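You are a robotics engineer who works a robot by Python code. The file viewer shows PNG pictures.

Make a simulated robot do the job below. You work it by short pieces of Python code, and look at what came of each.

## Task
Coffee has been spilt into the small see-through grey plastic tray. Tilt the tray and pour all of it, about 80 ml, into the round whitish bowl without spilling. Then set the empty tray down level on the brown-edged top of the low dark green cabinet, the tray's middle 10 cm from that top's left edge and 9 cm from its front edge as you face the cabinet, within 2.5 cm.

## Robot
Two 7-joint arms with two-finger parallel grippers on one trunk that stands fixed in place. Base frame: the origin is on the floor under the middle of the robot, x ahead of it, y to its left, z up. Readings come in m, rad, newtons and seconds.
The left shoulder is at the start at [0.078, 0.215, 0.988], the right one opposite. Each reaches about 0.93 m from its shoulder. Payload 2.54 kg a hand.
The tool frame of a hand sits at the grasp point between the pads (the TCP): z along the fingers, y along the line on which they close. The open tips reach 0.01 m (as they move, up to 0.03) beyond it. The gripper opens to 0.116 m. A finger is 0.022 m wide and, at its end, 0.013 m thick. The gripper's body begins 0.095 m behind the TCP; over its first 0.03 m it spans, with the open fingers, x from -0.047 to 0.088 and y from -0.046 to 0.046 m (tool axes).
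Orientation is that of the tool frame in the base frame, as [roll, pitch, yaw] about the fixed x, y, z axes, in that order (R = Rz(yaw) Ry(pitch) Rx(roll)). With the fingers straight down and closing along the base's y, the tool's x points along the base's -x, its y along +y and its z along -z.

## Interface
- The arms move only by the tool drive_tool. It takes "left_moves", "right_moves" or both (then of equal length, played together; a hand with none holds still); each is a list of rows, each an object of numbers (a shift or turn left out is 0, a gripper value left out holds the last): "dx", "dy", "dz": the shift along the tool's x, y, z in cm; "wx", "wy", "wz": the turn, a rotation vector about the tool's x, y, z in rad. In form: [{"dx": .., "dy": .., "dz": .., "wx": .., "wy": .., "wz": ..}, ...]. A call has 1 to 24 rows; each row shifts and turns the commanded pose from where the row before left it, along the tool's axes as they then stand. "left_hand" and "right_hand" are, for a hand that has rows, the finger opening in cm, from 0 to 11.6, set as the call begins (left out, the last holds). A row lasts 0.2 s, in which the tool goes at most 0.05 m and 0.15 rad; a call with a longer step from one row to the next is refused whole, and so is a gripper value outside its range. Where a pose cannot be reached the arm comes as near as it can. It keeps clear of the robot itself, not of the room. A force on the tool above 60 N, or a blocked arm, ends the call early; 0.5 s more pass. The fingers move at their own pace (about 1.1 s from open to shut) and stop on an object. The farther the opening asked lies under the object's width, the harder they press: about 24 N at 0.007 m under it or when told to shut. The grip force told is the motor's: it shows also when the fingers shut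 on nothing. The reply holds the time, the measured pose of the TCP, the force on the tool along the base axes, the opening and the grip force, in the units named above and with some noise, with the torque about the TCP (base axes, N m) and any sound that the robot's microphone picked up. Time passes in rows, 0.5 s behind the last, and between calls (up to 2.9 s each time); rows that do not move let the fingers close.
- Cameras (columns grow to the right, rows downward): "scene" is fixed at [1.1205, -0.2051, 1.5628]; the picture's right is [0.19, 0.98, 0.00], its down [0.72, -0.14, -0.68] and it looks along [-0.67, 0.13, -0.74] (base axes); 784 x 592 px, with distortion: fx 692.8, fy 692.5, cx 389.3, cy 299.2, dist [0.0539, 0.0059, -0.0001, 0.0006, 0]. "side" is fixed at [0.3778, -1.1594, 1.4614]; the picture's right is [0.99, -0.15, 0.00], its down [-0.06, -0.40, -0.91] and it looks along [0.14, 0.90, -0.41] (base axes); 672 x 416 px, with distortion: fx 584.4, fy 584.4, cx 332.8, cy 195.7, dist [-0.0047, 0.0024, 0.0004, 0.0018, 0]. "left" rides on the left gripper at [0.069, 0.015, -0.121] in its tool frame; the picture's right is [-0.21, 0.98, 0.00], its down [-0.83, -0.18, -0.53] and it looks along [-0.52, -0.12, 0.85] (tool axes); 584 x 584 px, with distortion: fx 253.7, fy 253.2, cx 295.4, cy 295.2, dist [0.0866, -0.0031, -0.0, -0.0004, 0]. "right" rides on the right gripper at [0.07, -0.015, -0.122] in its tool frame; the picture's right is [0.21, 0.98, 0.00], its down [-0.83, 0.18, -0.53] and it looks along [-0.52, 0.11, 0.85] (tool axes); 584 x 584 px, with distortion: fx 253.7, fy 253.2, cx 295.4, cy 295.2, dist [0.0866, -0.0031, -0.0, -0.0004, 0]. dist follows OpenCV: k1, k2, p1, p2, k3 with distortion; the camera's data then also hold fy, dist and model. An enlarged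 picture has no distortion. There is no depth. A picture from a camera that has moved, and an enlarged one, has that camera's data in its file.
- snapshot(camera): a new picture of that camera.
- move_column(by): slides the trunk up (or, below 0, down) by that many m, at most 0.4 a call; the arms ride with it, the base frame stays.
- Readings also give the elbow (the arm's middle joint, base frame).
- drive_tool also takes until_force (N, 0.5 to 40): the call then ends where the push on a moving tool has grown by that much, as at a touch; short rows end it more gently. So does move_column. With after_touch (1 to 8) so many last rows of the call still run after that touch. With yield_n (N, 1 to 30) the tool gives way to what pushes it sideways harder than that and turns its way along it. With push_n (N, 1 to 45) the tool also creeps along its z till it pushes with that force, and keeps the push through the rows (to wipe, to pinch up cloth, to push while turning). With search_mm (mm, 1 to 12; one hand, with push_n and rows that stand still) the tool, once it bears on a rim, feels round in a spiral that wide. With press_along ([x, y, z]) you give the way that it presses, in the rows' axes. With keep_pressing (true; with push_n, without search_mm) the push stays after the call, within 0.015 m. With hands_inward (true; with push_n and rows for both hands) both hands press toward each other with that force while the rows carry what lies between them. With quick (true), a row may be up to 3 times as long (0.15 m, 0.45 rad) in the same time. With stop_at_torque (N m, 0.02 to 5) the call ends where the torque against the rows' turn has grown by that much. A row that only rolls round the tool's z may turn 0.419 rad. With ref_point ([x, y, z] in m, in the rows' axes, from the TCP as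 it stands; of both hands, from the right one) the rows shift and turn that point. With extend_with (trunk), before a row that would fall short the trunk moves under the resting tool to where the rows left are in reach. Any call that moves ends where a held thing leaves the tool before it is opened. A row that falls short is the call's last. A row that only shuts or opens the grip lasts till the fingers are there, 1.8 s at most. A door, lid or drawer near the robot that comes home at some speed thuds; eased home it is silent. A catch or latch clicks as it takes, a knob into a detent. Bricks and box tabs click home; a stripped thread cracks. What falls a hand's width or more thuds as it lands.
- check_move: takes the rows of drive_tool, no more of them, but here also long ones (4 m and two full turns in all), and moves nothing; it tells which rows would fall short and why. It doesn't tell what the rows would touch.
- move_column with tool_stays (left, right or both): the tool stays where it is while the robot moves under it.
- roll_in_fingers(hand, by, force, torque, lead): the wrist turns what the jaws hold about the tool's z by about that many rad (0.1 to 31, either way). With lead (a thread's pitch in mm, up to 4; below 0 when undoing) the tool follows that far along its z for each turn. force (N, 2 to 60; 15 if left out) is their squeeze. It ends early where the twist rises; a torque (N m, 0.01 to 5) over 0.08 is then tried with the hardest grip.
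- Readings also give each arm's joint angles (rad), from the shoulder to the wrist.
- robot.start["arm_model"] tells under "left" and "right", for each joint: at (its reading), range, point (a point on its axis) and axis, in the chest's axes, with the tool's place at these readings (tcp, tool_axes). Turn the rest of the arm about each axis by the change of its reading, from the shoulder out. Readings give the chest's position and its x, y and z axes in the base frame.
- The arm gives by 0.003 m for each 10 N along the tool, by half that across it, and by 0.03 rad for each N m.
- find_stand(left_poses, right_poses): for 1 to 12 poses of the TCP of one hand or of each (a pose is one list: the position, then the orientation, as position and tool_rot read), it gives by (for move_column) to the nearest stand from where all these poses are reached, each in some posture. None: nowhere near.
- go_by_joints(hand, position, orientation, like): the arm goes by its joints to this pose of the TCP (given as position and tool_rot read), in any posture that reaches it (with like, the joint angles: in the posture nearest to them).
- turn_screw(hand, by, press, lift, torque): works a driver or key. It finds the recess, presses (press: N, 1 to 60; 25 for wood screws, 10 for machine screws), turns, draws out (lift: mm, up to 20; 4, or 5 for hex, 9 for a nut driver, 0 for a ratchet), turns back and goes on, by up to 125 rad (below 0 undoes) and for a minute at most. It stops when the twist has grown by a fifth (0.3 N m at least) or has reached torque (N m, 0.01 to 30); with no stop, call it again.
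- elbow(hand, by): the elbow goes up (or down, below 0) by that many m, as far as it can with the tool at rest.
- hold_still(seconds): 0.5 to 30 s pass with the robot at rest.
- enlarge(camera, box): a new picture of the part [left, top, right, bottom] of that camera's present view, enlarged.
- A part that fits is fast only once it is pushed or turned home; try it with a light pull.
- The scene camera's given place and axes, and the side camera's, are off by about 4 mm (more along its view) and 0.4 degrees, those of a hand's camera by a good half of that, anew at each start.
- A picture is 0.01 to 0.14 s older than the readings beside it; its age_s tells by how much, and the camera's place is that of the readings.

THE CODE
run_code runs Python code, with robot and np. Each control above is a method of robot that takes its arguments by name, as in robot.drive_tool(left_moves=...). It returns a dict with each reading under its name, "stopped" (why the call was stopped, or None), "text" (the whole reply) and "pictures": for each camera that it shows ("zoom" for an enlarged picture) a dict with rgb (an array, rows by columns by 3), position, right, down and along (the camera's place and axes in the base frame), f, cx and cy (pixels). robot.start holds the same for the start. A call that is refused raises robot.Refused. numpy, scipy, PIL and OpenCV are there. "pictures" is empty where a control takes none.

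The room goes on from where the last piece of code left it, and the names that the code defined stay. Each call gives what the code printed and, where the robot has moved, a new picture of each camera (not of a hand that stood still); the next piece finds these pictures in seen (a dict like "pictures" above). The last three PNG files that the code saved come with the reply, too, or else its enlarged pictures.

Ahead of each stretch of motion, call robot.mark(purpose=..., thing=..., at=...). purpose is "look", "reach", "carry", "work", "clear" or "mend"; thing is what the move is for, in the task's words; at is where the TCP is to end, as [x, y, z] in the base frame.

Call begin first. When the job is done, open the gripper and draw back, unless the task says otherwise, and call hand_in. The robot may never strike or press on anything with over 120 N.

Request:
begin()

```text
The code runs in /workdir/runs/start0.
time_s: 0.0
left_position: [0.5306, 0.1301, 1.1083]
left_tool_rot: [-3.141, 0.0, -3.14]
left_wrist_force: [0.2, -1.0, -0.6]
left_wrist_torque: [0.02, 0.01, 0.0]
left_gripper_width: 0.1161
left_finger_force: 0.0
left_joint angles: [2.347, 0.464, -1.759, 1.262, 2.192, -1.936, 0.848]
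left_elbow: [0.3089, 0.3533, 1.2106]
right_position: [0.3394, -0.2243, 1.1008]
right_tool_rot: [-3.141, -0.001, -3.141]
right_wrist_force: [-0.8, -0.6, -0.5]
right_wrist_torque: [-0.03, -0.01, -0.01]
right_gripper_width: 0.116
right_finger_force: 0.0
right_joint angles: [-0.075, 2.337, 0.831, 1.894, -0.588, 1.808, -2.316]
right_elbow: [0.1099, -0.4561, 1.2402]
trunk travel left (down, up): [-0.225, 0.064]
chest position: [0.0493, 0.0003, 0.9881]
chest axes: [[1.0, 0.0, 0.0], [0.0, 1.0, 0.0], [0.0, 0.0, 1.0]]
at 0 s; pictures: scene, right, left, side
```

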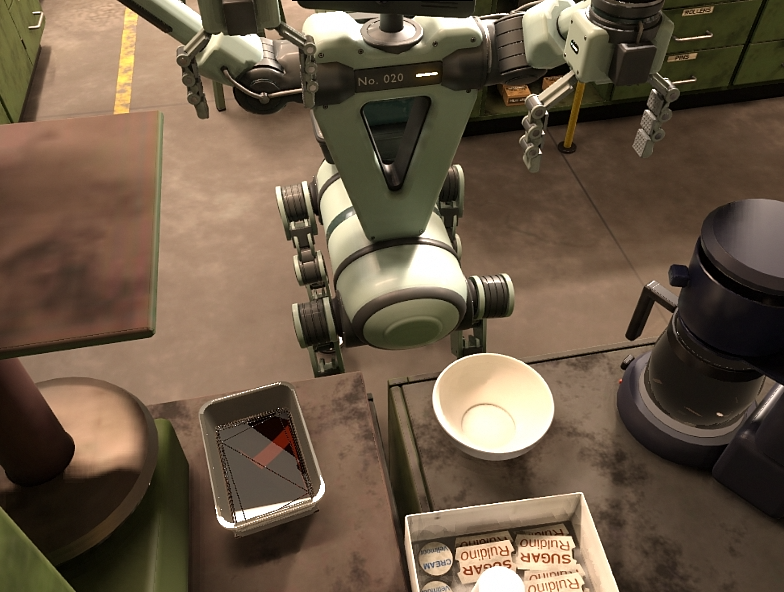

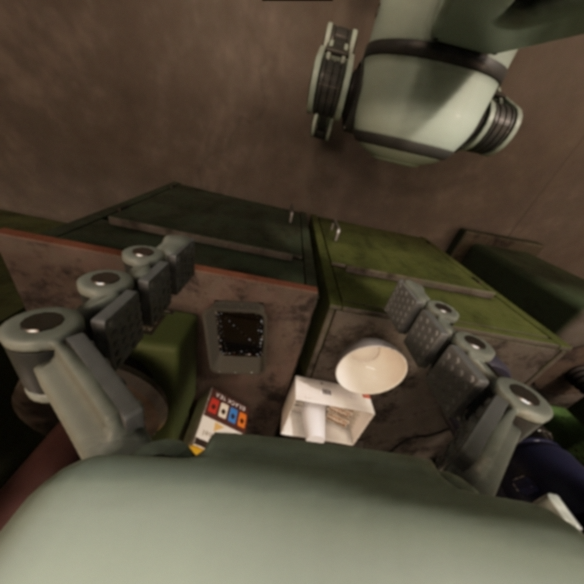

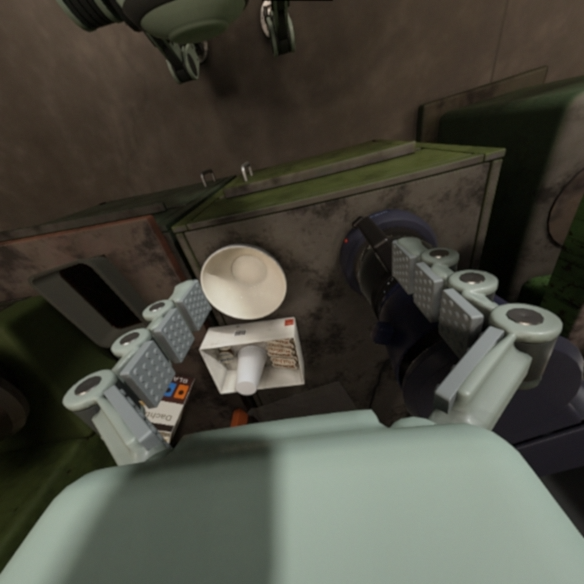

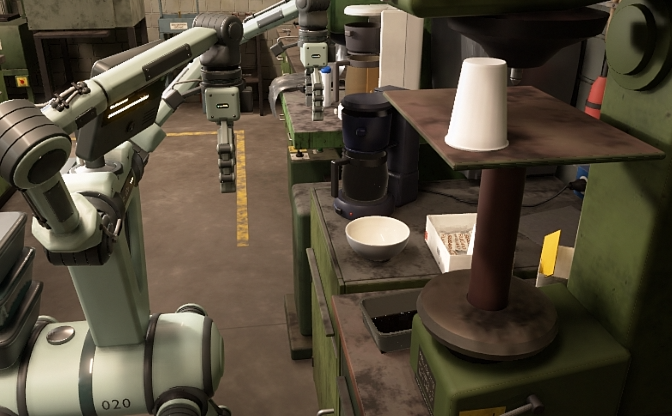

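```python
import numpy as np, cv2
from PIL import Image
print(robot.start.keys())
for k,v in robot.start['pictures'].items():
    print(k,{a:(b if a!='rgb' else b.shape) for a,b in v.items()})
print(robot.start['arm_model'])
Z={}
def zoom(name,cam,box):
    r=robot.enlarge(camera=cam,box=box)
    p=r['pictures']['zoom']; Z[name]=p
    Image.fromarray(p['rgb']).save(name+'.png')
    print(name,{a:(b if a!='rgb' else b.shape) for a,b in p.items()})
    return p
zoom('s_tray','scene',[170,360,370,560])
zoom('s_bowl','scene',[380,325,580,525])
zoom('d_tray','side',[315,200,475,360])
```

```text
dict_keys(['stopped', 'text', 'time_s', 'left_position', 'left_tool_rot', 'left_wrist_force', 'left_wrist_torque', 'left_gripper_width', 'left_finger_force', 'left_joint angles', 'left_elbow', 'right_position', 'right_tool_rot', 'right_wrist_force', 'right_wrist_torque', 'right_gripper_width', 'right_finger_force', 'right_joint angles', 'right_elbow', 'trunk travel left (down, up)', 'chest position', 'chest axes', 'pictures', 'arm_model'])
scene {'position': array([ 1.1205, -0.2051,  1.5628]), 'right': array([0.1939, 0.981 , 0.    ]), 'down': array([ 0.7213, -0.1426, -0.6778]), 'along': array([-0.665 ,  0.1314, -0.7352]), 'f': 692.8, 'cx': 389.3, 'cy': 299.2, 'fy': 692.5, 'dist': array([ 0.0539,  0.0059, -0.0001,  0.0006,  0.    ]), 'model': 'radial', 'age_s': 0.024, 'rgb': (592, 784, 3)}
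right {'position': array([ 0.2704, -0.2406,  1.2226]), 'right': array([-0.2148,  0.9767,  0.0012]), 'down': array([0.8255, 0.1809, 0.5345]), 'along': array([ 0.5219,  0.1159, -0.8452]), 'f': 253.7, 'cx': 295.4, 'cy': 295.2, 'fy': 253.2, 'dist': array([ 0.0866, -0.0031, -0.    , -0.0004,  0.    ]), 'model': 'radial', 'age_s': 0.031, 'rgb': (584, 584, 3)}
left {'position': array([0.4595, 0.144 , 1.2308]), 'right': array([2.128e-01, 9.771e-01, 8.000e-04]), 'down': array([ 0.8252, -0.1802,  0.5353]), 'along': array([ 0.5232, -0.1132, -0.8447]), 'f': 253.7, 'cx': 295.4, 'cy': 295.2, 'fy': 253.2, 'dist': array([ 0.0866, -0.0031, -0.    , -0.0004,  0.    ]), 'model': 'radial', 'age_s': 0.044, 'rgb': (584, 584, 3)}
side {'position': array([ 0.3778, -1.1594,  1.4614]), 'right': array([ 0.988 , -0.1548,  0.    ]), 'down': array([-0.0627, -0.4005, -0.9141]), 'along': array([ 0.1415,  0.9031, -0.4054]), 'f': 584.4, 'cx': 332.8, 'cy': 195.7, 'fy': 584.4, 'dist': array([-0.0047,  0.0024,  0.0004,  0.0018,  0.    ]), 'model': 'radial', 'age_s': 0.038, 'rgb': (416, 672, 3)}
{'left': {'at': [2.34799, 0.46443, -1.75982, 1.26135, 2.19231, -1.93487, 0.84858], 'range': [[-1.15192, 2.96706], [-0.40143, 2.56563], [-2.56563, 2.56563], [0.03491, 2.51327], [-2.86234, 2.86234], [-2.00713, 2.00713], [-3.00197, 3.00197]], 'point': [[0.03, 0.1506, 0.0], [0.03, 0.215, 0.0], [0.0969, 0.262, 0.0658], [0.262, 0.3542, 0.2229], [0.3387, 0.2919, 0.2727], [0.4817, 0.1301, 0.3553], [0.4817, 0.1301, 0.3003]], 'axis': [[0.0, -1.0, 0.0], [-0.7013, 0.0, 0.7128], [-0.6373, -0.448, -0.627], [0.6288, 0.168, -0.7592], [-0.6184, 0.7, -0.3572], [-0.7494, -0.6621, -0.0003], [-0.001, 0.0007, 1.0]], 'slides': [False, False, False, False, False, False, False], 'tcp': [0.4819, 0.1299, 0.1203], 'tool_axes': [[-1.0, -0.0014,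 -0.001], [-0.0014, 1.0, -0.0007], [0.001, -0.0007, -1.0]]}, 'right': {'at': [-0.0754, 2.33734, 0.83095, 1.89351, -0.58887, 1.80834, -2.3157], 'range': [[-1.15192, 2.96706], [-0.40143, 2.56563], [-2.56563, 2.56563], [0.03491, 2.51327], [-2.86234, 2.86234], [-2.00713, 2.00713], [-3.00197, 3.00197]], 'point': [[0.03, -0.1506, 0.0], [0.03, -0.215, 0.0], [0.0355, -0.2906, 0.0726], [0.0625, -0.4568, 0.2517], [0.1398, -0.3895, 0.2935], [0.2921, -0.2244, 0.3479], [0.2921, -0.2244, 0.2929]], 'axis': [[0.0, -1.0, 0.0], [-0.9972, 0.0, 0.0753], [0.0523, -0.7203, 0.6917], [-0.6999, 0.4677, 0.5399], [0.659, 0.7143, 0.2355], [-0.735, 0.6781, 0.0], [0.0001, 0.0001, -1.0]], 'slides': [False, False, False, False, False, False, False], 'tcp': [0.2922, -0.2244, 0.1129], 'tool_axes': [[-1.0, 0.0003, -0.0001], [0.0003, 1.0, 0.0001], [0.0001, 0.0001, -1.0]]}}
s_tray {'position': array([ 1.1205, -0.2051,  1.5628]), 'right': array([0.1939, 0.981 , 0.    ]), 'down': array([ 0.7213, -0.1426, -0.6778]), 'along': array([-0.665 ,  0.1314, -0.7352]), 'f': 2063.8, 'cx': 745.5, 'cy': -180.4, 'age_s': 0.024, 'rgb': (591, 784, 3)}
s_bowl {'position': array([ 1.1205, -0.2051,  1.5628]), 'right': array([0.1939, 0.981 , 0.    ]), 'down': array([ 0.7213, -0.1426, -0.6778]), 'along': array([-0.665 ,  0.1314, -0.7352]), 'f': 2058.8, 'cx': 123.7, 'cy': -76.3, 'age_s': 0.024, 'rgb': (591, 784, 3)}
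d_tray {'position': array([ 0.3778, -1.1594,  1.4614]), 'right': array([ 0.988 , -0.1548,  0.    ]), 'down': array([-0.0627, -0.4005, -0.9141]), 'along': array([ 0.1415,  0.9031, -0.4054]), 'f': 1519.1, 'cx': 174.5, 'cy': -11.3, 'age_s': 0.038, 'rgb': (416, 672, 3)}
at 0 s; pictures: s_tray.png, s_bowl.png, d_tray.png
```

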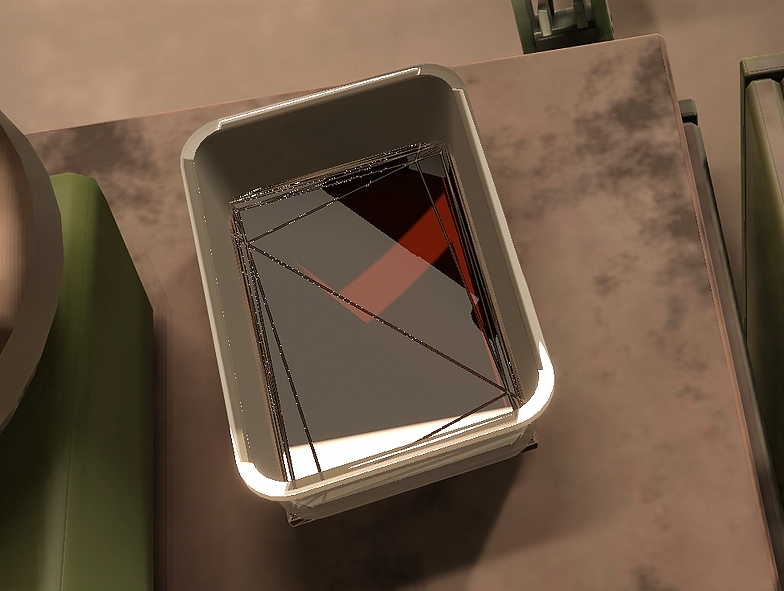

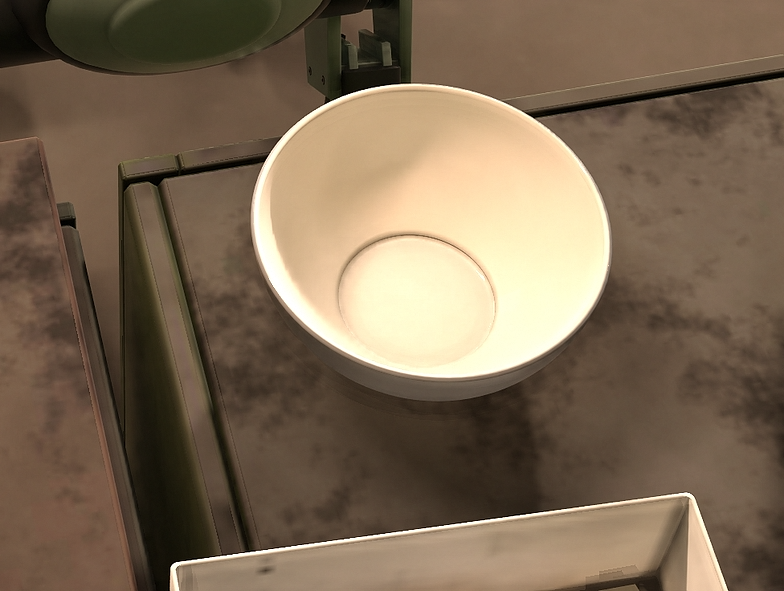

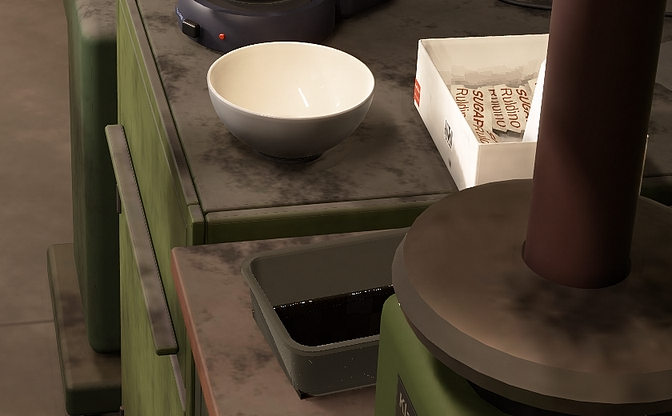

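```python
zoom('r_tray','right',[170,250,340,420])
zoom('l_tray','left',[15,195,215,395])
zoom('r_bowl','right',[270,300,440,470])
```

```text
r_tray {'position': array([ 0.2704, -0.2406,  1.2226]), 'right': array([-0.2148,  0.9767,  0.0012]), 'down': array([0.8255, 0.1809, 0.5345]), 'along': array([ 0.5219,  0.1159, -0.8452]), 'f': 885.2, 'cx': 428.4, 'cy': 157.1, 'age_s': 0.031, 'rgb': (584, 584, 3)}
l_tray {'position': array([0.4595, 0.144 , 1.2308]), 'right': array([2.128e-01, 9.771e-01, 8.000e-04]), 'down': array([ 0.8252, -0.1802,  0.5353]), 'along': array([ 0.5232, -0.1132, -0.8447]), 'f': 755.0, 'cx': 792.8, 'cy': 292.5, 'age_s': 0.044, 'rgb': (584, 584, 3)}
r_bowl {'position': array([ 0.2704, -0.2406,  1.2226]), 'right': array([-0.2148,  0.9767,  0.0012]), 'down': array([0.8255, 0.1809, 0.5345]), 'along': array([ 0.5219,  0.1159, -0.8452]), 'f': 890.8, 'cx': 89.0, 'cy': -12.4, 'age_s': 0.031, 'rgb': (584, 584, 3)}
at 0 s; pictures: r_tray.png, l_tray.png, r_bowl.png
```

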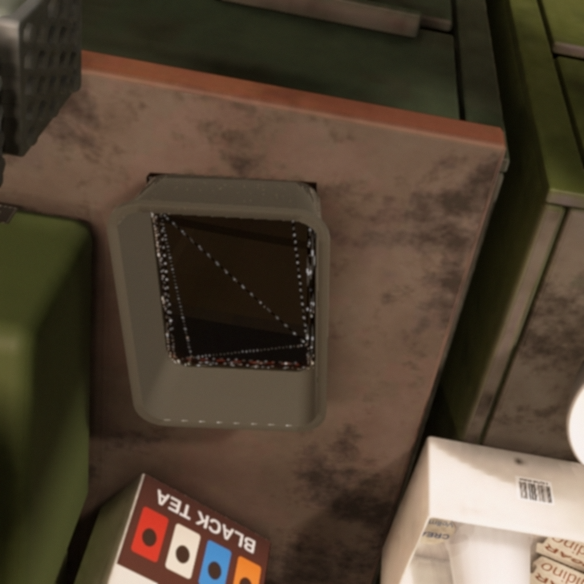

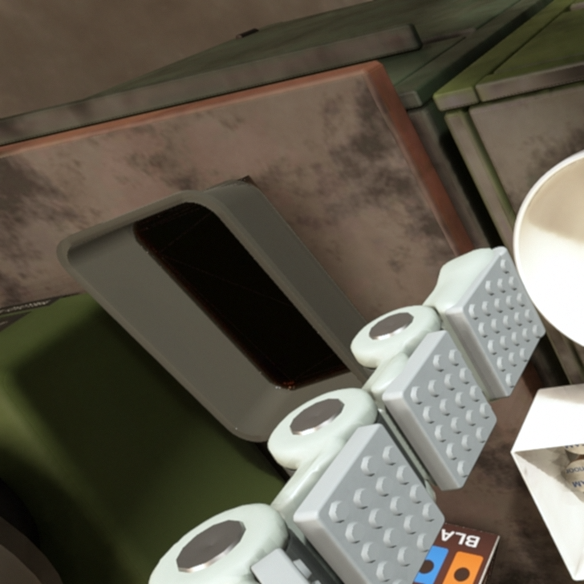

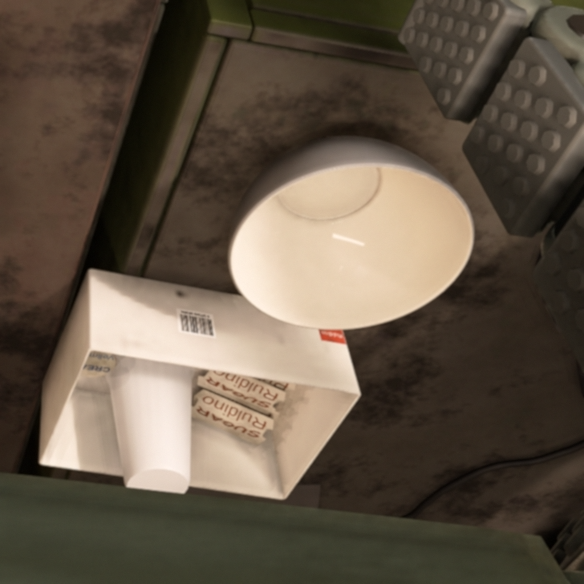

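```python
zoom('l_bowl','left',[170,215,330,375])
zoom('d_press','side',[340,0,672,416])
zoom('d_tray2','side',[325,275,435,375])
```

```text
l_bowl {'position': array([0.4595, 0.144 , 1.2308]), 'right': array([2.128e-01, 9.771e-01, 8.000e-04]), 'down': array([ 0.8252, -0.1802,  0.5353]), 'along': array([ 0.5232, -0.1132, -0.8447]), 'f': 933.2, 'cx': 454.3, 'cy': 292.7, 'age_s': 0.044, 'rgb': (584, 584, 3)}
d_press {'position': array([ 0.3778, -1.1594,  1.4614]), 'right': array([ 0.988 , -0.1548,  0.    ]), 'down': array([-0.0627, -0.4005, -0.9141]), 'along': array([ 0.1415,  0.9031, -0.4054]), 'f': 584.2, 'cx': 311.3, 'cy': 195.7, 'age_s': 0.038, 'rgb': (416, 672, 3)}
d_tray2 {'position': array([ 0.3778, -1.1594,  1.4614]), 'right': array([ 0.988 , -0.1548,  0.    ]), 'down': array([-0.0627, -0.4005, -0.9141]), 'along': array([ 0.1415,  0.9031, -0.4054]), 'f': 2431.4, 'cx': 139.9, 'cy': -329.9, 'age_s': 0.038, 'rgb': (416, 672, 3)}
at 0 s; pictures: l_bowl.png, d_press.png, d_tray2.png
```

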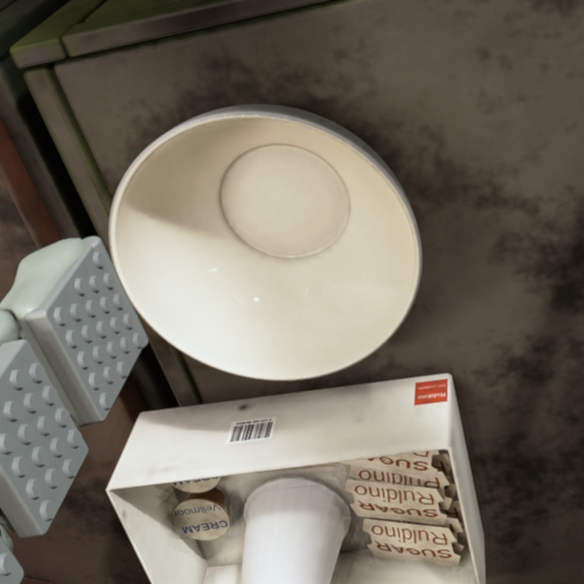

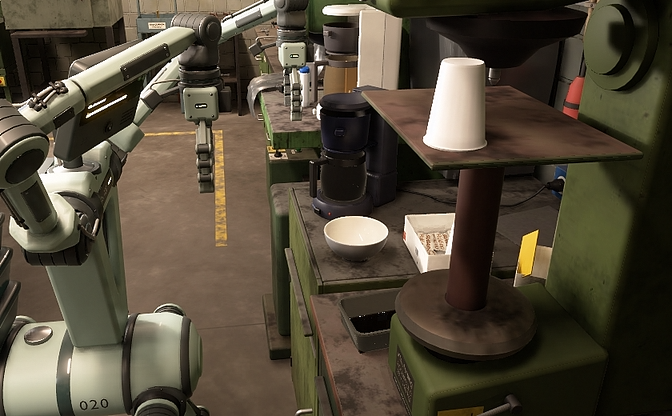

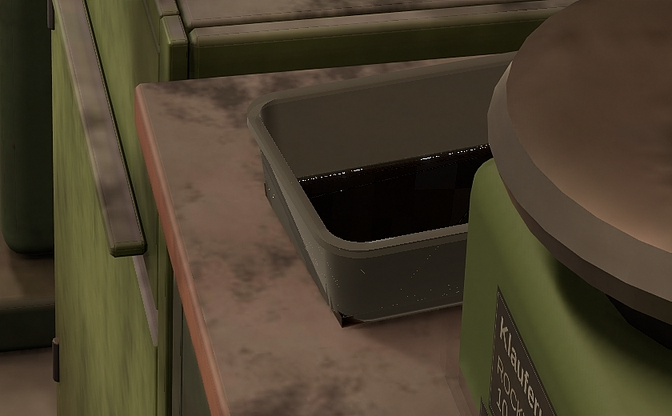

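```python
for k,v in robot.start['pictures'].items(): Z[k]=v
def ray(p,u,v):
    if isinstance(p,str): p=Z[p]
    if 'dist' in p and p['dist'] is not None:
        K=np.array([[p['f'],0,p['cx']],[0,p.get('fy',p['f']),p['cy']],[0,0,1.]])
        x,y=cv2.undistortPoints(np.array([[[u,v]]],float),K,np.array(p['dist'],float))[0,0]
    else:
        x=(u-p['cx'])/p['f'];y=(v-p['cy'])/p['f']
    d=np.array(p['along'])+x*np.array(p['right'])+y*np.array(p['down'])
    return np.array(p['position']),d/np.linalg.norm(d)
def proj(p,P):
    if isinstance(p,str): p=Z[p]
    P=np.atleast_2d(P)-p['position']
    c=np.stack([P@p['right'],P@p['down'],P@p['along']],1)
    x=c[:,0]/c[:,2];y=c[:,1]/c[:,2]
    if 'dist' in p and p['dist'] is not None:
        k1,k2,p1,p2,k3=p['dist'];r2=x*x+y*y;s=1+k1*r2+k2*r2**2+k3*r2**3
        x,y=x*s+2*p1*x*y+p2*(r2+2*x*x),y*s+p1*(r2+2*y*y)+2*p2*x*y
    return np.stack([p['f']*x+p['cx'],p.get('fy',p['f'])*y+p['cy']],1)
def tri(*obs):
    A=np.zeros((3,3));b=np.zeros(3);R=[]
    for o in obs:
        c,d=ray(*o);M=np.eye(3)-np.outer(d,d);A+=M;b+=M@c;R.append((c,M))
    P=np.linalg.solve(A,b)
    return P.round(4),[round(float(np.linalg.norm(M@(P-c)))*1000,1) for c,M in R]
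def atz(p,u,v,z):
    c,d=ray(p,u,v);return (c+d*(z-c[2])/d[2]).round(4)
print('cab corner',tri(('s_tray',660,36),('r_tray',503,147),('l_tray',372,66),('d_tray2',141,85)))
print('tray foot front right',tri(('r_tray',150,175),('d_tray2',343,326)))
print('tray foot front left',tri(('r_tray',316,183),('l_tray',249,178),('d_tray2',265,192)))
print('box front right top',tri(('s_bowl',173,565),('r_bowl',40,464),('l_bowl',107,489)))
print('box front right top',tri(('s_bowl',173,565),('r_bowl',90,350),('l_bowl',107,489),('d_tray',480,143)))
print('box front left top',tri(('s_bowl',692,494),('r_bowl',360,394),('l_bowl',447,445),('d_tray',419,40)))
print('green corner',tri(('s_bowl',120,163),('l_bowl',12,52),('d_tray',189,207)))
```

```text
cab corner (array([ 0.5346, -0.1332,  0.7702]), [2.8, 3.2, 3.1, 4.7])
tray foot front right (array([ 0.5941, -0.3404,  0.7781]), [0.8, 0.8])
tray foot front left (array([ 0.5793, -0.2418,  0.7781]), [1.5, 0.2, 1.7])
box front right top (array([ 0.8014, -0.1327,  0.8793]), [8.5, 38.3, 36.9])
box front right top (array([ 0.7894, -0.1255,  0.8429]), [4.4, 0.3, 4.2, 3.3])
box front left top (array([0.7995, 0.072 , 0.8418]), [5.8, 1.8, 5.9, 3.3])
green corner (array([ 0.5576, -0.0962,  0.7821]), [4.2, 3.0, 2.8])
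at 0 s; pictures: none, as the robot has not moved
```

```python
from scipy.optimize import least_squares
bowl_obs={'s_bowl':[(252,215),(272,148),(330,101),(415,84),(500,102),(570,152),(606,218),(605,280),(560,345),(500,371),(435,380),(350,358),(285,305)],
 'l_bowl':[(109,230),(130,170),(190,123),(260,112),(330,131),(390,180),(420,250),(405,315),(350,365),(285,380),(200,360),(135,305)],
 'd_tray':[(207,78),(225,56),(285,42),(345,52),(375,80),(355,108),(290,121),(230,106)],
 'r_bowl':[(230,262),(250,210),(310,174),(370,164),(440,181),(473,230),(455,280),(400,318),(330,329),(260,309)]}
def res(x):
    r=[]
    for k,pts in bowl_obs.items():
        for u,v in pts:
            c,d=ray(k,u,v);P=c+d*(x[2]-c[2])/d[2]
            r.append(np.hypot(*(P[:2]-x[:2]))-x[3])
    return np.array(r)
s=least_squares(res,[0.68,0,0.85,0.075]);print(s.x,np.round(s.fun*1000,1))
bowl=s.x
print('bowl bottom',tri(('s_bowl',417,300),('l_bowl',285,201)))
tray_obs={'s_tray':[(181,160),(190,135),(218,119),(320,91),(420,65),(450,70),(467,92),(510,230),(552,365),(549,398),(522,421),(400,462),(285,499),(255,494),(236,465),(208,310)],
 'r_tray':[(110,220),(120,207),(140,203),(220,208),(305,213),(323,221),(329,240),(327,330),(324,412),(315,427),(300,431),(230,428),(155,424),(140,417),(133,402),(121,310)],
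 'l_tray':[(57,252),(68,237),(130,213),(185,190),(215,194),(280,275),(350,350),(150,358),(230,432),(255,441),(100,305)],
 'd_tray2':[(247,117),(256,99),(280,90),(400,68),(500,53),(275,178),(310,238),(330,250),(360,251),(460,235)]}
def sd(P,x):
    cx,cy,z,a,hl,hw,r=x
    q=P[:2]-[cx,cy];q=np.array([q[0]*np.cos(a)+q[1]*np.sin(a),-q[0]*np.sin(a)+q[1]*np.cos(a)])
    d=np.abs(q)-[hl-r,hw-r]
    return np.linalg.norm(np.maximum(d,0))+min(max(d),0)-r
def res2(x):
    r=[]
    for k,pts in tray_obs.items():
        for u,v in pts:
            c,d=ray(k,u,v);P=c+d*(x[2]-c[2])/d[2]
            r.append(sd(P,x))
    return np.array(r)
s=least_squares(res2,[0.66,-0.28,0.82,0.15,0.08,0.06,0.015]);print(s.x,np.round(s.fun*1000,1))
tray=s.x
for k,pts in [('s_tray',[(30,133),(180,113),(500,58),(660,36),(720,330),(775,580)]),('r_tray',[(85,68),(300,108),(503,147),(460,300),(420,440)]),('l_tray',[(0,156),(200,108),(368,68),(440,220)]),('d_tray2',[(141,85),(180,260),(222,410),(300,71),(500,50)])]:
    print(k,[tuple(atz(k,u,v,0.774)[:2]) for u,v in pts])
```

```text
[0.66213675 0.01161999 0.84212324 0.07452171] [-4.5 -2.3 -0.5  1.6  3.7  4.6  4.7  3.9  1.8 -1.4 -1.9 -3.4 -5.   3.6
  1.9  0.6 -0.7 -2.4 -4.2 -4.3 -4.2 -2.3 -0.2  1.4  2.6 -3.7 -5.5 -1.5
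  2.7  3.5  3.6  4.3 -0.7 -0.9  0.8  0.6  0.8  1.4  1.3  1.6  1.6 -0.9
 -1.8]
bowl bottom (array([0.6614, 0.0127, 0.7864]), [4.3, 4.3])
[ 0.66223401 -0.27825088  0.82412535  0.13626641  0.08942052  0.06227687
  0.01824792] [-4.8 -3.1 -1.  -0.8 -0.6  1.4  2.9  3.2  3.4  2.3  0.   0.5  0.9 -1.8
 -4.1 -4.4  0.8  0.6  0.1  0.2  0.6  0.2 -2.6 -2.5 -3.1 -2.2 -0.7 -0.
  1.4  2.3  1.5  0.9  1.4  1.3  0.9  1.7  3.1 -2.5  1.3  4.9  2.4 -1.9
  2.2 -3.1 -3.1 -0.7  0.4 -1.3  0.3  0.7  0.5 -0.9  1. ]
s_tray [(np.float64(0.5345), np.float64(-0.4219)), (np.float64(0.5366), np.float64(-0.3547)), (np.float64(0.5341), np.float64(-0.2068)), (np.float64(0.536), np.float64(-0.1309)), (np.float64(0.6933), np.float64(-0.1317)), (np.float64(0.803), np.float64(-0.1307))]
r_tray [(np.float64(0.5308), np.float64(-0.3808)), (np.float64(0.5305), np.float64(-0.259)), (np.float64(0.5309), np.float64(-0.1372)), (np.float64(0.6532), np.float64(-0.1342)), (np.float64(0.7944), np.float64(-0.1312))]
l_tray [(np.float64(0.5325), np.float64(-0.3925)), (np.float64(0.5318), np.float64(-0.2474)), (np.float64(0.5314), np.float64(-0.1332)), (np.float64(0.6351), np.float64(-0.1375))]
d_tray2 [(np.float64(0.5385), np.float64(-0.1373)), (np.float64(0.5341), np.float64(-0.2789)), (np.float64(0.5345), np.float64(-0.3791)), (np.float64(0.6203), np.float64(-0.1373)), (np.float64(0.7264), np.float64(-0.1342))]
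at 0 s; pictures: none, as the robot has not moved
```

```python
zoom('s_tray_far','scene',[205,455,335,553])
zoom('r_tray2','right',[190,290,290,390])
zoom('d_hand','side',[160,70,300,200])
```

```text
s_tray_far {'position': array([ 1.1205, -0.2051,  1.5628]), 'right': array([0.1939, 0.981 , 0.    ]), 'down': array([ 0.7213, -0.1426, -0.6778]), 'along': array([-0.665 ,  0.1314, -0.7352]), 'f': 4201.4, 'cx': 1111.2, 'cy': -938.6, 'age_s': 0.024, 'rgb': (591, 784, 3)}
r_tray2 {'position': array([ 0.2704, -0.2406,  1.2226]), 'right': array([-0.2148,  0.9767,  0.0012]), 'down': array([0.8255, 0.1809, 0.5345]), 'along': array([ 0.5219,  0.1159, -0.8452]), 'f': 1495.9, 'cx': 613.9, 'cy': 30.5, 'age_s': 0.031, 'rgb': (584, 584, 3)}
d_hand {'position': array([ 0.3778, -1.1594,  1.4614]), 'right': array([ 0.988 , -0.1548,  0.    ]), 'down': array([-0.0627, -0.4005, -0.9141]), 'along': array([ 0.1415,  0.9031, -0.4054]), 'f': 1866.9, 'cx': 665.0, 'cy': 402.1, 'age_s': 0.038, 'rgb': (416, 672, 3)}
at 0 s; pictures: s_tray_far.png, r_tray2.png, d_hand.png
```

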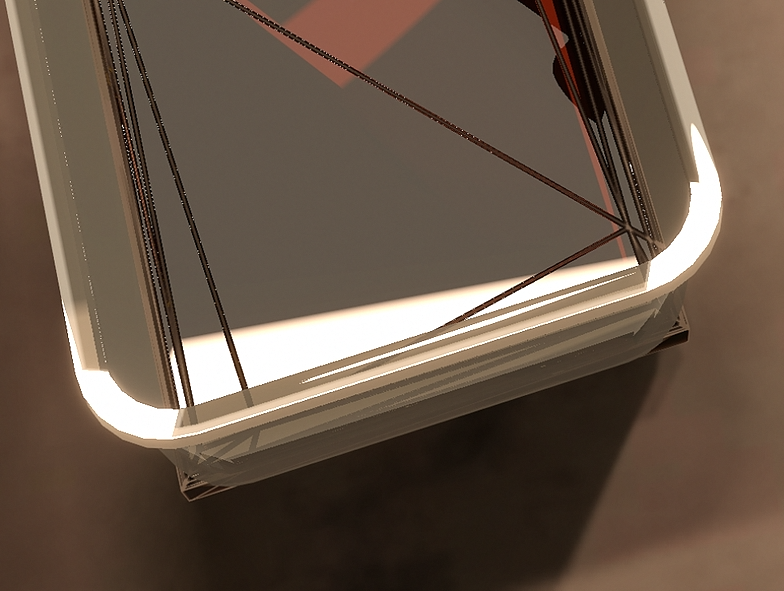

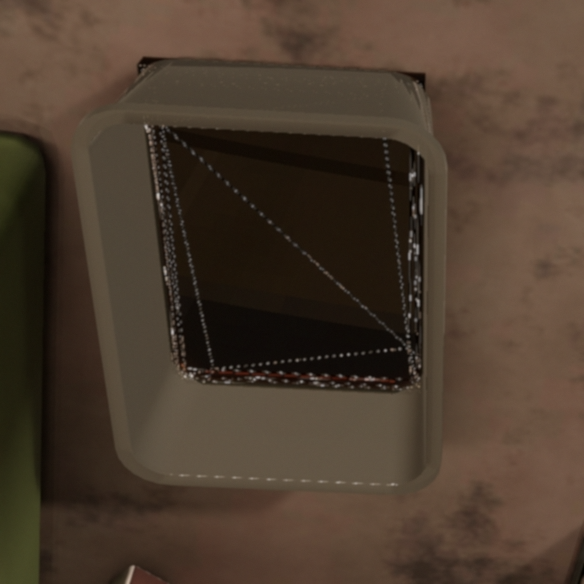

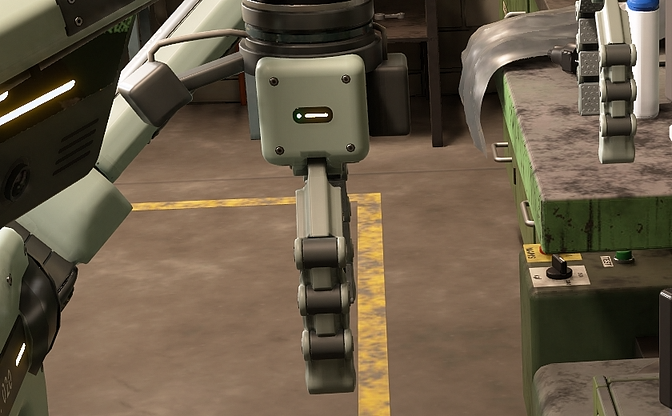

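```python
zoom('s_lhand','scene',[490,0,720,180])
zoom('s_rhand','scene',[150,0,350,150])
zoom('d_coffee','side',[290,80,490,280])
```

```text
s_lhand {'position': array([ 1.1205, -0.2051,  1.5628]), 'right': array([0.1939, 0.981 , 0.    ]), 'down': array([ 0.7213, -0.1426, -0.6778]), 'along': array([-0.665 ,  0.1314, -0.7352]), 'f': 2295.4, 'cx': -312.9, 'cy': 980.5, 'age_s': 0.024, 'rgb': (591, 784, 3)}
s_rhand {'position': array([ 1.1205, -0.2051,  1.5628]), 'right': array([0.1939, 0.981 , 0.    ]), 'down': array([ 0.7213, -0.1426, -0.6778]), 'along': array([-0.665 ,  0.1314, -0.7352]), 'f': 2739.0, 'cx': 938.1, 'cy': 1170.4, 'age_s': 0.024, 'rgb': (591, 784, 3)}
d_coffee {'position': array([ 0.3778, -1.1594,  1.4614]), 'right': array([ 0.988 , -0.1548,  0.    ]), 'down': array([-0.0627, -0.4005, -0.9141]), 'along': array([ 0.1415,  0.9031, -0.4054]), 'f': 1214.6, 'cx': 217.3, 'cy': 240.5, 'age_s': 0.038, 'rgb': (416, 672, 3)}
at 0 s; pictures: s_lhand.png, s_rhand.png, d_coffee.png
```

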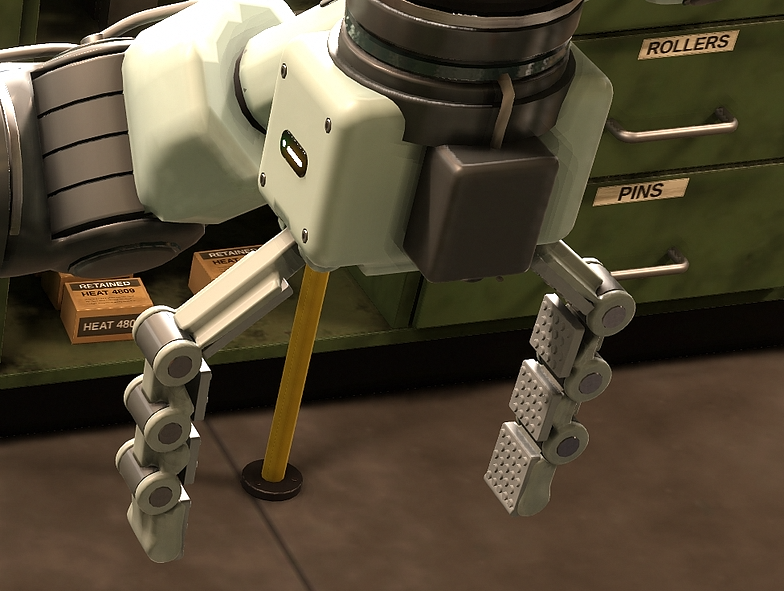

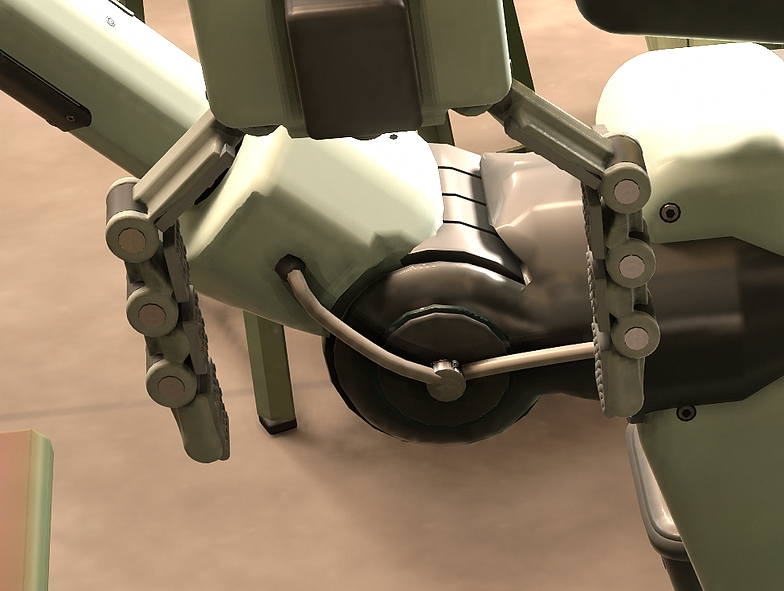

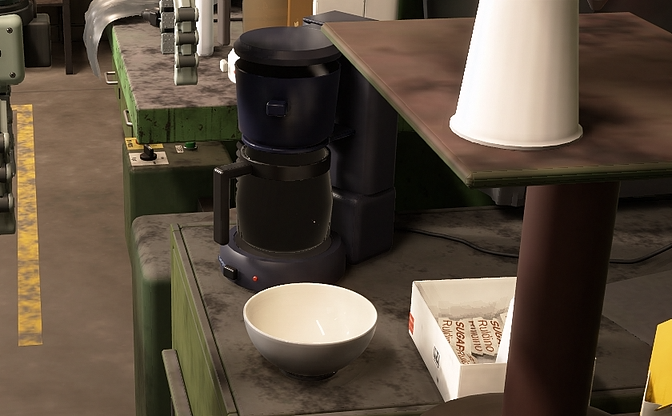

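```python
from scipy.spatial.transform import Rotation as Ro
def camof(k):
    return {'s':'scene','d':'side','r':'right','l':'left'}[k[0]] if k not in('scene','side','right','left') else k
cams=['scene','side','right','left']
def ray2(k,u,v,C):
    c,d=ray(k,u,v);i=cams.index(camof(k))
    return c+C[i,:3],Ro.from_rotvec(C[i,3:]).apply(d)
tray_obs['r_tray2']=[(73,140),(85,117),(110,108),(250,110),(400,116),(435,130),(448,160),(445,300),(441,455),(430,483),(400,494),(270,490),(155,486),(125,476),(113,450),(92,290)]
tray_obs['s_tray_far']=[(0,0),(40,215),(72,380),(100,428),(165,448),(420,375),(660,297),(705,260),(722,200),(690,80)]
foot={'FR':[('r_tray2',138,58),('d_tray2',343,327)],'FL':[('r_tray2',426,75),('l_tray',249,177),('d_tray2',265,192)],'BR':[('s_tray_far',188,501)],'BL':[('s_tray_far',689,340)]}
fs={'FR':(-1,-1),'FL':(-1,1),'BR':(1,-1),'BL':(1,1)}
ptsobs=[[('s_tray',660,36),('r_tray',503,147),('l_tray',372,66),('d_tray2',141,85)],
 [('s_bowl',173,565),('r_bowl',90,350),('l_bowl',107,489),('d_tray',480,143)],
 [('s_bowl',692,494),('r_bowl',360,394),('l_bowl',447,445),('d_tray',419,40)],
 [('s_bowl',417,300),('l_bowl',285,201)],
 [('s_bowl',160,181),('l_bowl',54,66),('r_bowl',228,39),('d_tray',204,210)]]
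ptsobs[1][1]=('r_bowl',90,350)
P0=np.array([tri(*o)[0] for o in ptsobs]);print([tri(*o)[1] for o in ptsobs])
def allres(x):
    C=x[:24].reshape(4,6);b=x[24:28];t=x[28:35];f=x[35:38];P=x[38:].reshape(-1,3)
    r=[]
    for i in range(4):
        s=1 if i<2 else 0.6
        r+=list(C[i,:3]/(0.004*s))+list(C[i,3:]/(0.007*s))
    for k,pts in bowl_obs.items():
        for u,v in pts:
            c,d=ray2(k,u,v,C);Q=c+d*(b[2]-c[2])/d[2];r.append((np.hypot(*(Q[:2]-b[:2]))-b[3])/0.0015)
    for k,pts in tray_obs.items():
        for u,v in pts:
            c,d=ray2(k,u,v,C);Q=c+d*(t[2]-c[2])/d[2];r.append(sd(Q,t)/0.0015)
    a=t[3];ex=np.array([np.cos(a),np.sin(a),0]);ey=np.array([-np.sin(a),np.cos(a),0])
    for n,ob in foot.items():
        Q=np.array([t[0],t[1],f[2]])+fs[n][0]*f[0]*ex+fs[n][1]*f[1]*ey
        for o in ob:
            c,d=ray2(*o,C);r+=list(np.cross(d,Q-c)/0.001)
    for Q,ob in zip(P,ptsobs):
        for o in ob:
            c,d=ray2(*o,C);r+=list(np.cross(d,Q-c)/0.0015)
    return np.array(r)
x0=np.r_[np.zeros(24),bowl,tray,0.075,0.05,0.776,P0.ravel()]
s=least_squares(allres,x0,loss='soft_l1',x_scale=0.01)
np.set_printoptions(precision=4,suppress=True,linewidth=160)
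CC=s.x[:24].reshape(4,6);print(CC);print('bowl',s.x[24:28]);print('tray',s.x[28:35]);print('foot',s.x[35:38]);print(s.x[38:].reshape(-1,3));print(np.sqrt(np.mean(s.fun**2)),np.abs(s.fun).max())
bowl=s.x[24:28];tray=s.x[28:35];footd=s.x[35:38]
def tri2(*obs):
    A=np.zeros((3,3));b=np.zeros(3);R=[]
    for o in obs:
        c,d=ray2(*o,CC);M=np.eye(3)-np.outer(d,d);A+=M;b+=M@c;R.append((c,M))
    P=np.linalg.solve(A,b)
    return P.round(4),[round(float(np.linalg.norm(M@(P-c)))*1000,1) for c,M in R]
def atz2(k,u,v,z):
    c,d=ray2(k,u,v,CC);return (c+d*(z-c[2])/d[2]).round(4)
print('sq table front-left',tri2(('scene',163,112),('d_coffee',322,24)))
print('sq table back-left',tri2(('scene',155,332),('side',533,86)))
print('press base',[atz2('s_tray',u,v,footd[2]) for u,v in[(155,310),(157,580)]],[atz2('r_tray',u,v,footd[2]) for u,v in [(92,230),(90,400),(20,212)]])
print('coffee handle',tri2(('scene',648,290),('d_coffee',220,170)),tri2(('scene',632,338),('d_coffee',221,243)))
print('red led',tri2(('scene',621,381),('d_coffee',254,279),('left',347,241)))
print('cup top',tri2(('scene',498,586),('left',247,387),('r_bowl',157,482)))
```

```text
[[2.8, 3.2, 3.1, 4.7], [4.4, 0.3, 4.2, 3.3], [5.8, 1.8, 5.9, 3.3], [4.3, 4.3], [4.4, 2.4, 3.3, 2.2]]
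[[-0.0022 -0.0019 -0.0026 -0.0076  0.0032 -0.0026]
 [ 0.0009 -0.0013  0.0005  0.0009  0.002   0.004 ]
 [ 0.002   0.0003 -0.0016  0.0012  0.0012 -0.0041]
 [-0.0013  0.0008  0.0032 -0.0002  0.0014  0.0017]]
bowl [0.6602 0.0087 0.8438 0.0742]
tray [ 0.6597 -0.2807  0.8261  0.1355  0.0894  0.0619  0.019 ]
foot [0.0769 0.0502 0.7798]
[[ 0.5322 -0.1367  0.7733]
 [ 0.7865 -0.128   0.8444]
 [ 0.7965  0.069   0.843 ]
 [ 0.6598  0.0091  0.7848]
 [ 0.567  -0.0861  0.7741]]
0.6775791647589248 3.060204840284531
sq table front-left (array([ 0.5888, -0.2932,  1.2443]), [0.7, 0.7])
sq table back-left (array([ 0.8317, -0.2943,  1.2447]), [2.2, 2.2])
press base [array([ 0.6355, -0.3718,  0.7798]), array([ 0.754 , -0.3717,  0.7798])] [array([ 0.6405, -0.3734,  0.7798]), array([ 0.7947, -0.3729,  0.7798]), array([ 0.6356, -0.4167,  0.7798])]
coffee handle (array([0.5943, 0.2201, 0.9342]), [4.1, 4.1]) (array([0.5945, 0.2242, 0.8365]), [1.6, 1.6])
red led (array([0.6338, 0.2007, 0.7963]), [0.2, 1.9, 1.9])
cup top (array([ 0.8871, -0.0567,  0.8714]), [2.3, 2.7, 0.6])
at 0 s; pictures: none, as the robot has not moved
```

```python
AM=robot.start['arm_model']['right'];chest=np.array(robot.start['chest position'])
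lo,hi=np.array(AM['range']).T
def fk(q,ch=None):
    ch=chest if ch is None else ch
    R=np.eye(3);t=np.zeros(3);pts=[]
    for i in range(7):
        p=np.array(AM['point'][i]);a=np.array(AM['axis'][i]);a=a/np.linalg.norm(a)
        pts.append(R@p+t+ch)
        Ri=Ro.from_rotvec(a*(q[i]-AM['at'][i])).as_matrix()
        t=R@(p-Ri@p)+t;R=R@Ri
    return R@np.array(AM['tcp'])+t+ch,R@np.array(AM['tool_axes']).T,np.array(pts)
def ik(P,R,q0,w=0.01,qr=None):
    qr=q0 if qr is None else qr
    def f(q):
        p,r,_=fk(q);return np.r_[(p-P)*10,Ro.from_matrix(r@R.T).as_rotvec()*3,w*(q-qr)]
    s=least_squares(f,np.clip(q0,lo+0.021,hi-0.021),bounds=(lo+0.02,hi-0.02));return s.x,np.linalg.norm(s.fun[:6])
def Rz(a):return Ro.from_rotvec([0,0,a]).as_matrix()
def Rlev(yaw,pitch=0): return Rz(yaw)@Ro.from_rotvec([0,pitch,0]).as_matrix()@np.array([[0,0,1],[0,-1,0],[1,0,0.]]).T
def rows_between(poses):
    rows=[]
    for (p0,R0),(p1,R1) in zip(poses[:-1],poses[1:]):
        d=R0.T@(p1-p0)*100;w=Ro.from_matrix(R0.T@R1).as_rotvec()
        rows.append(dict(dx=float(d[0]),dy=float(d[1]),dz=float(d[2]),wx=float(w[0]),wy=float(w[1]),wz=float(w[2])))
    return rows
def pose(r): return np.array(r['right_position']),Ro.from_euler('xyz',r['right_tool_rot']).as_matrix()
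# round table of the press
ro={'scene':[(156,440),(150,410),(120,387),(70,377),(152,480),(130,515),(90,548)],'side':[(417,303),(430,282),(470,270),(557,315),(540,342),(490,352),(440,335)]}
def rr(x):
    return [np.hypot(*(atz2(k,u,v,x[2])[:2]-x[:2]))-x[3] for k,p in ro.items() for u,v in p]
s=least_squares(rr,[0.72,-0.46,0.95,0.1],diff_step=1e-2);print('round table',s.x,s.fun)
print('door handle end',tri2(('r_tray',418,36),('l_tray',418,48),('d_tray',115,127)),tri2(('r_tray',418,36),('l_tray',418,48)))
print('tea box corner',tri2(('r_tray',268,541),('l_tray',499,535)))
ex=np.array([np.cos(tray[3]),np.sin(tray[3]),0]);ey=np.array([-ex[1],ex[0],0])
G=np.array([tray[0],tray[1],0.793])-ex*0.052;RG=Rlev(tray[3],0.05)
print(G,Ro.from_matrix(RG).as_euler('xyz'))
q0=np.array(robot.start['right_joint angles'])
rng=np.random.default_rng(0);sol=[]
for i in range(30):
    q,e=ik(G,RG,rng.uniform(lo,hi),0.003,q0)
    if e<0.02 and all(np.abs(q-s_).max()>0.4 for s_ in sol): sol.append(q);print(q,fk(q)[2][3])
p0,R0=pose(robot.start)
pre=G-ex*0.09+[0,0,0.01]
w=Ro.from_matrix(R0.T@RG).as_rotvec();print(w,np.linalg.norm(w))
for ww in (w,w*(1-2*np.pi/np.linalg.norm(w))):
    ps=[(p0+(pre-p0)*t,R0@Ro.from_rotvec(ww*t).as_matrix()) for t in np.linspace(0,1,24)]
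    print(robot.check_move(right_moves=rows_between(ps)))
    q=q0.copy()
    for i,(p,R) in enumerate(ps):
        q,e=ik(p,R,q)
        if i%4==3:print(i,q,round(e,3),fk(q)[2][3],R[:,2])
```

```text
round table [ 0.7149 -0.4683  0.9535  0.1034] [-0.0028  0.0001 -0.0014  0.0031  0.0014  0.0019  0.0009 -0.0016 -0.0032  0.0025 -0.0013 -0.0036  0.0028  0.0011]
door handle end (array([ 0.4892, -0.1309,  0.8303]), [83.6, 63.1, 49.1]) (array([ 0.5494, -0.1878,  0.6048]), [1.5, 1.5])
tea box corner (array([ 0.9385, -0.2299,  0.7751]), [0.0, 0.0])
[ 0.6082 -0.2877  0.793 ] [ 3.1416 -1.5208  0.1355]
[-0.0764  0.9108 -0.1986  2.1491  2.8423  0.4728  1.1498] [ 0.0823 -0.4888  0.7696]
[ 0.0838 -0.211   0.4805  2.149  -2.3879  0.9241 -0.8193] [ 0.1258 -0.1505  0.6466]
[-0.086   0.8789 -0.1726  2.1489 -0.2531 -0.4636 -2.0626] [ 0.0796 -0.4821  0.7614]
[ 0.1319 -0.2936  0.5467  2.149   0.7538 -0.9907  2.2355] [ 0.1407 -0.1234  0.6553]
[ 1.8645 -0.3485  2.5456  2.1489 -0.0294 -1.7542  0.6617] [ 0.4026 -0.1057  1.0686]
[-1.1319  2.0516  0.3912  2.1489 -0.7439 -1.0789 -0.7157] [ 0.2399 -0.5214  1.0431]
[-2.097   0.1421  2.2023] 3.0442689222774892
{'stopped': None, 'text': 'every row is in reach', 'every row is in reach': '', 'pictures': {}}
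3 [-0.0559  2.1419  0.7008  1.9588 -0.5884  1.6326 -2.0972] 0.0 [ 0.1057 -0.5021  1.187 ] [ 0.0196  0.2685 -0.9631]
7 [ 0.0279  1.7811  0.5301  2.072  -0.7244  1.42   -1.7627] 0.0 [ 0.0942 -0.5548  1.0716] [ 0.1605  0.5638 -0.8101]
11 [-0.0566  1.2542  0.6324  2.2024 -1.0716  1.351  -1.3537] 0.0 [ 0.0899 -0.551   0.8897] [ 0.3938  0.7141 -0.5788]
15 [-0.2647  0.8793  0.6987  2.3207 -1.3728  1.1188 -1.1049] 0.0 [ 0.0383 -0.4925  0.7783] [ 0.6556  0.678  -0.3324]
19 [-0.3567  0.5515  0.5631  2.3908 -1.7748  0.8268 -0.8084] 0.0 [-0.007  -0.4072  0.7082] [ 0.8741  0.4656 -0.1384]
23 [-0.2809  0.081   0.4112  2.3783 -2.3027  0.7225 -0.5135] 0.0 [ 0.0004 -0.2511  0.6485] [ 0.9896  0.1349 -0.05  ]
{'stopped': None, 'text': 'right hand would fall short: row 12, 13, 14, 15, 16, 17, 18, 19, 20, 21, 22, 23 (row 12: joint 2, 4 at its end (1 is at the shoulder); short by 0.003 m and 0.035 rad; another posture of the arm reaches the last pose; with extend_with the robot looks for a place from which the rows are in reach)', 'right hand would fall short': 'row 12, 13, 14, 15, 16, 17, 18, 19, 20, 21, 22, 23 (row 12: joint 2, 4 at its end (1 is at the shoulder); short by 0.003 m and 0.035 rad; another posture of the arm reaches the last pose; with extend_with the robot looks for a place from which the rows are in reach)', 'pictures': {}}
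3 [-0.1639  2.4234  0.8725  2.0064 -0.7988  1.8002 -2.5515] 0.0 [ 0.1366 -0.4334  1.256 ] [ 0.0622 -0.28   -0.958 ]
7 [-0.2614  2.525   0.886   2.2238 -1.1324  1.7227 -2.7659] 0.0 [ 0.1676 -0.4044  1.2694] [ 0.2616 -0.5595 -0.7865]
11 [-0.4905  2.5456  0.9181  2.4753 -1.6161  1.7744 -2.8532] 0.0 [ 0.2306 -0.3979  1.2458] [ 0.534  -0.6556 -0.5338]
15 [-0.9344  2.5456  0.7709  2.4933 -2.3575  1.9735 -2.982 ] 0.598 [ 0.3271 -0.3996  1.1534] [ 0.7952 -0.5388 -0.2781]
19 [-0.9082  2.5456  0.3328  2.4933 -2.8423  1.7844 -2.982 ] 1.362 [ 0.3222 -0.4057  1.1537] [ 0.9645 -0.245  -0.0983]
23 [-0.936   2.5456  0.2945  2.4933 -2.8423  1.7726 -2.982 ] 2.987 [ 0.3265 -0.4063  1.1464] [ 0.9896  0.1349 -0.05  ]
at 0 s; pictures: scene, side
```

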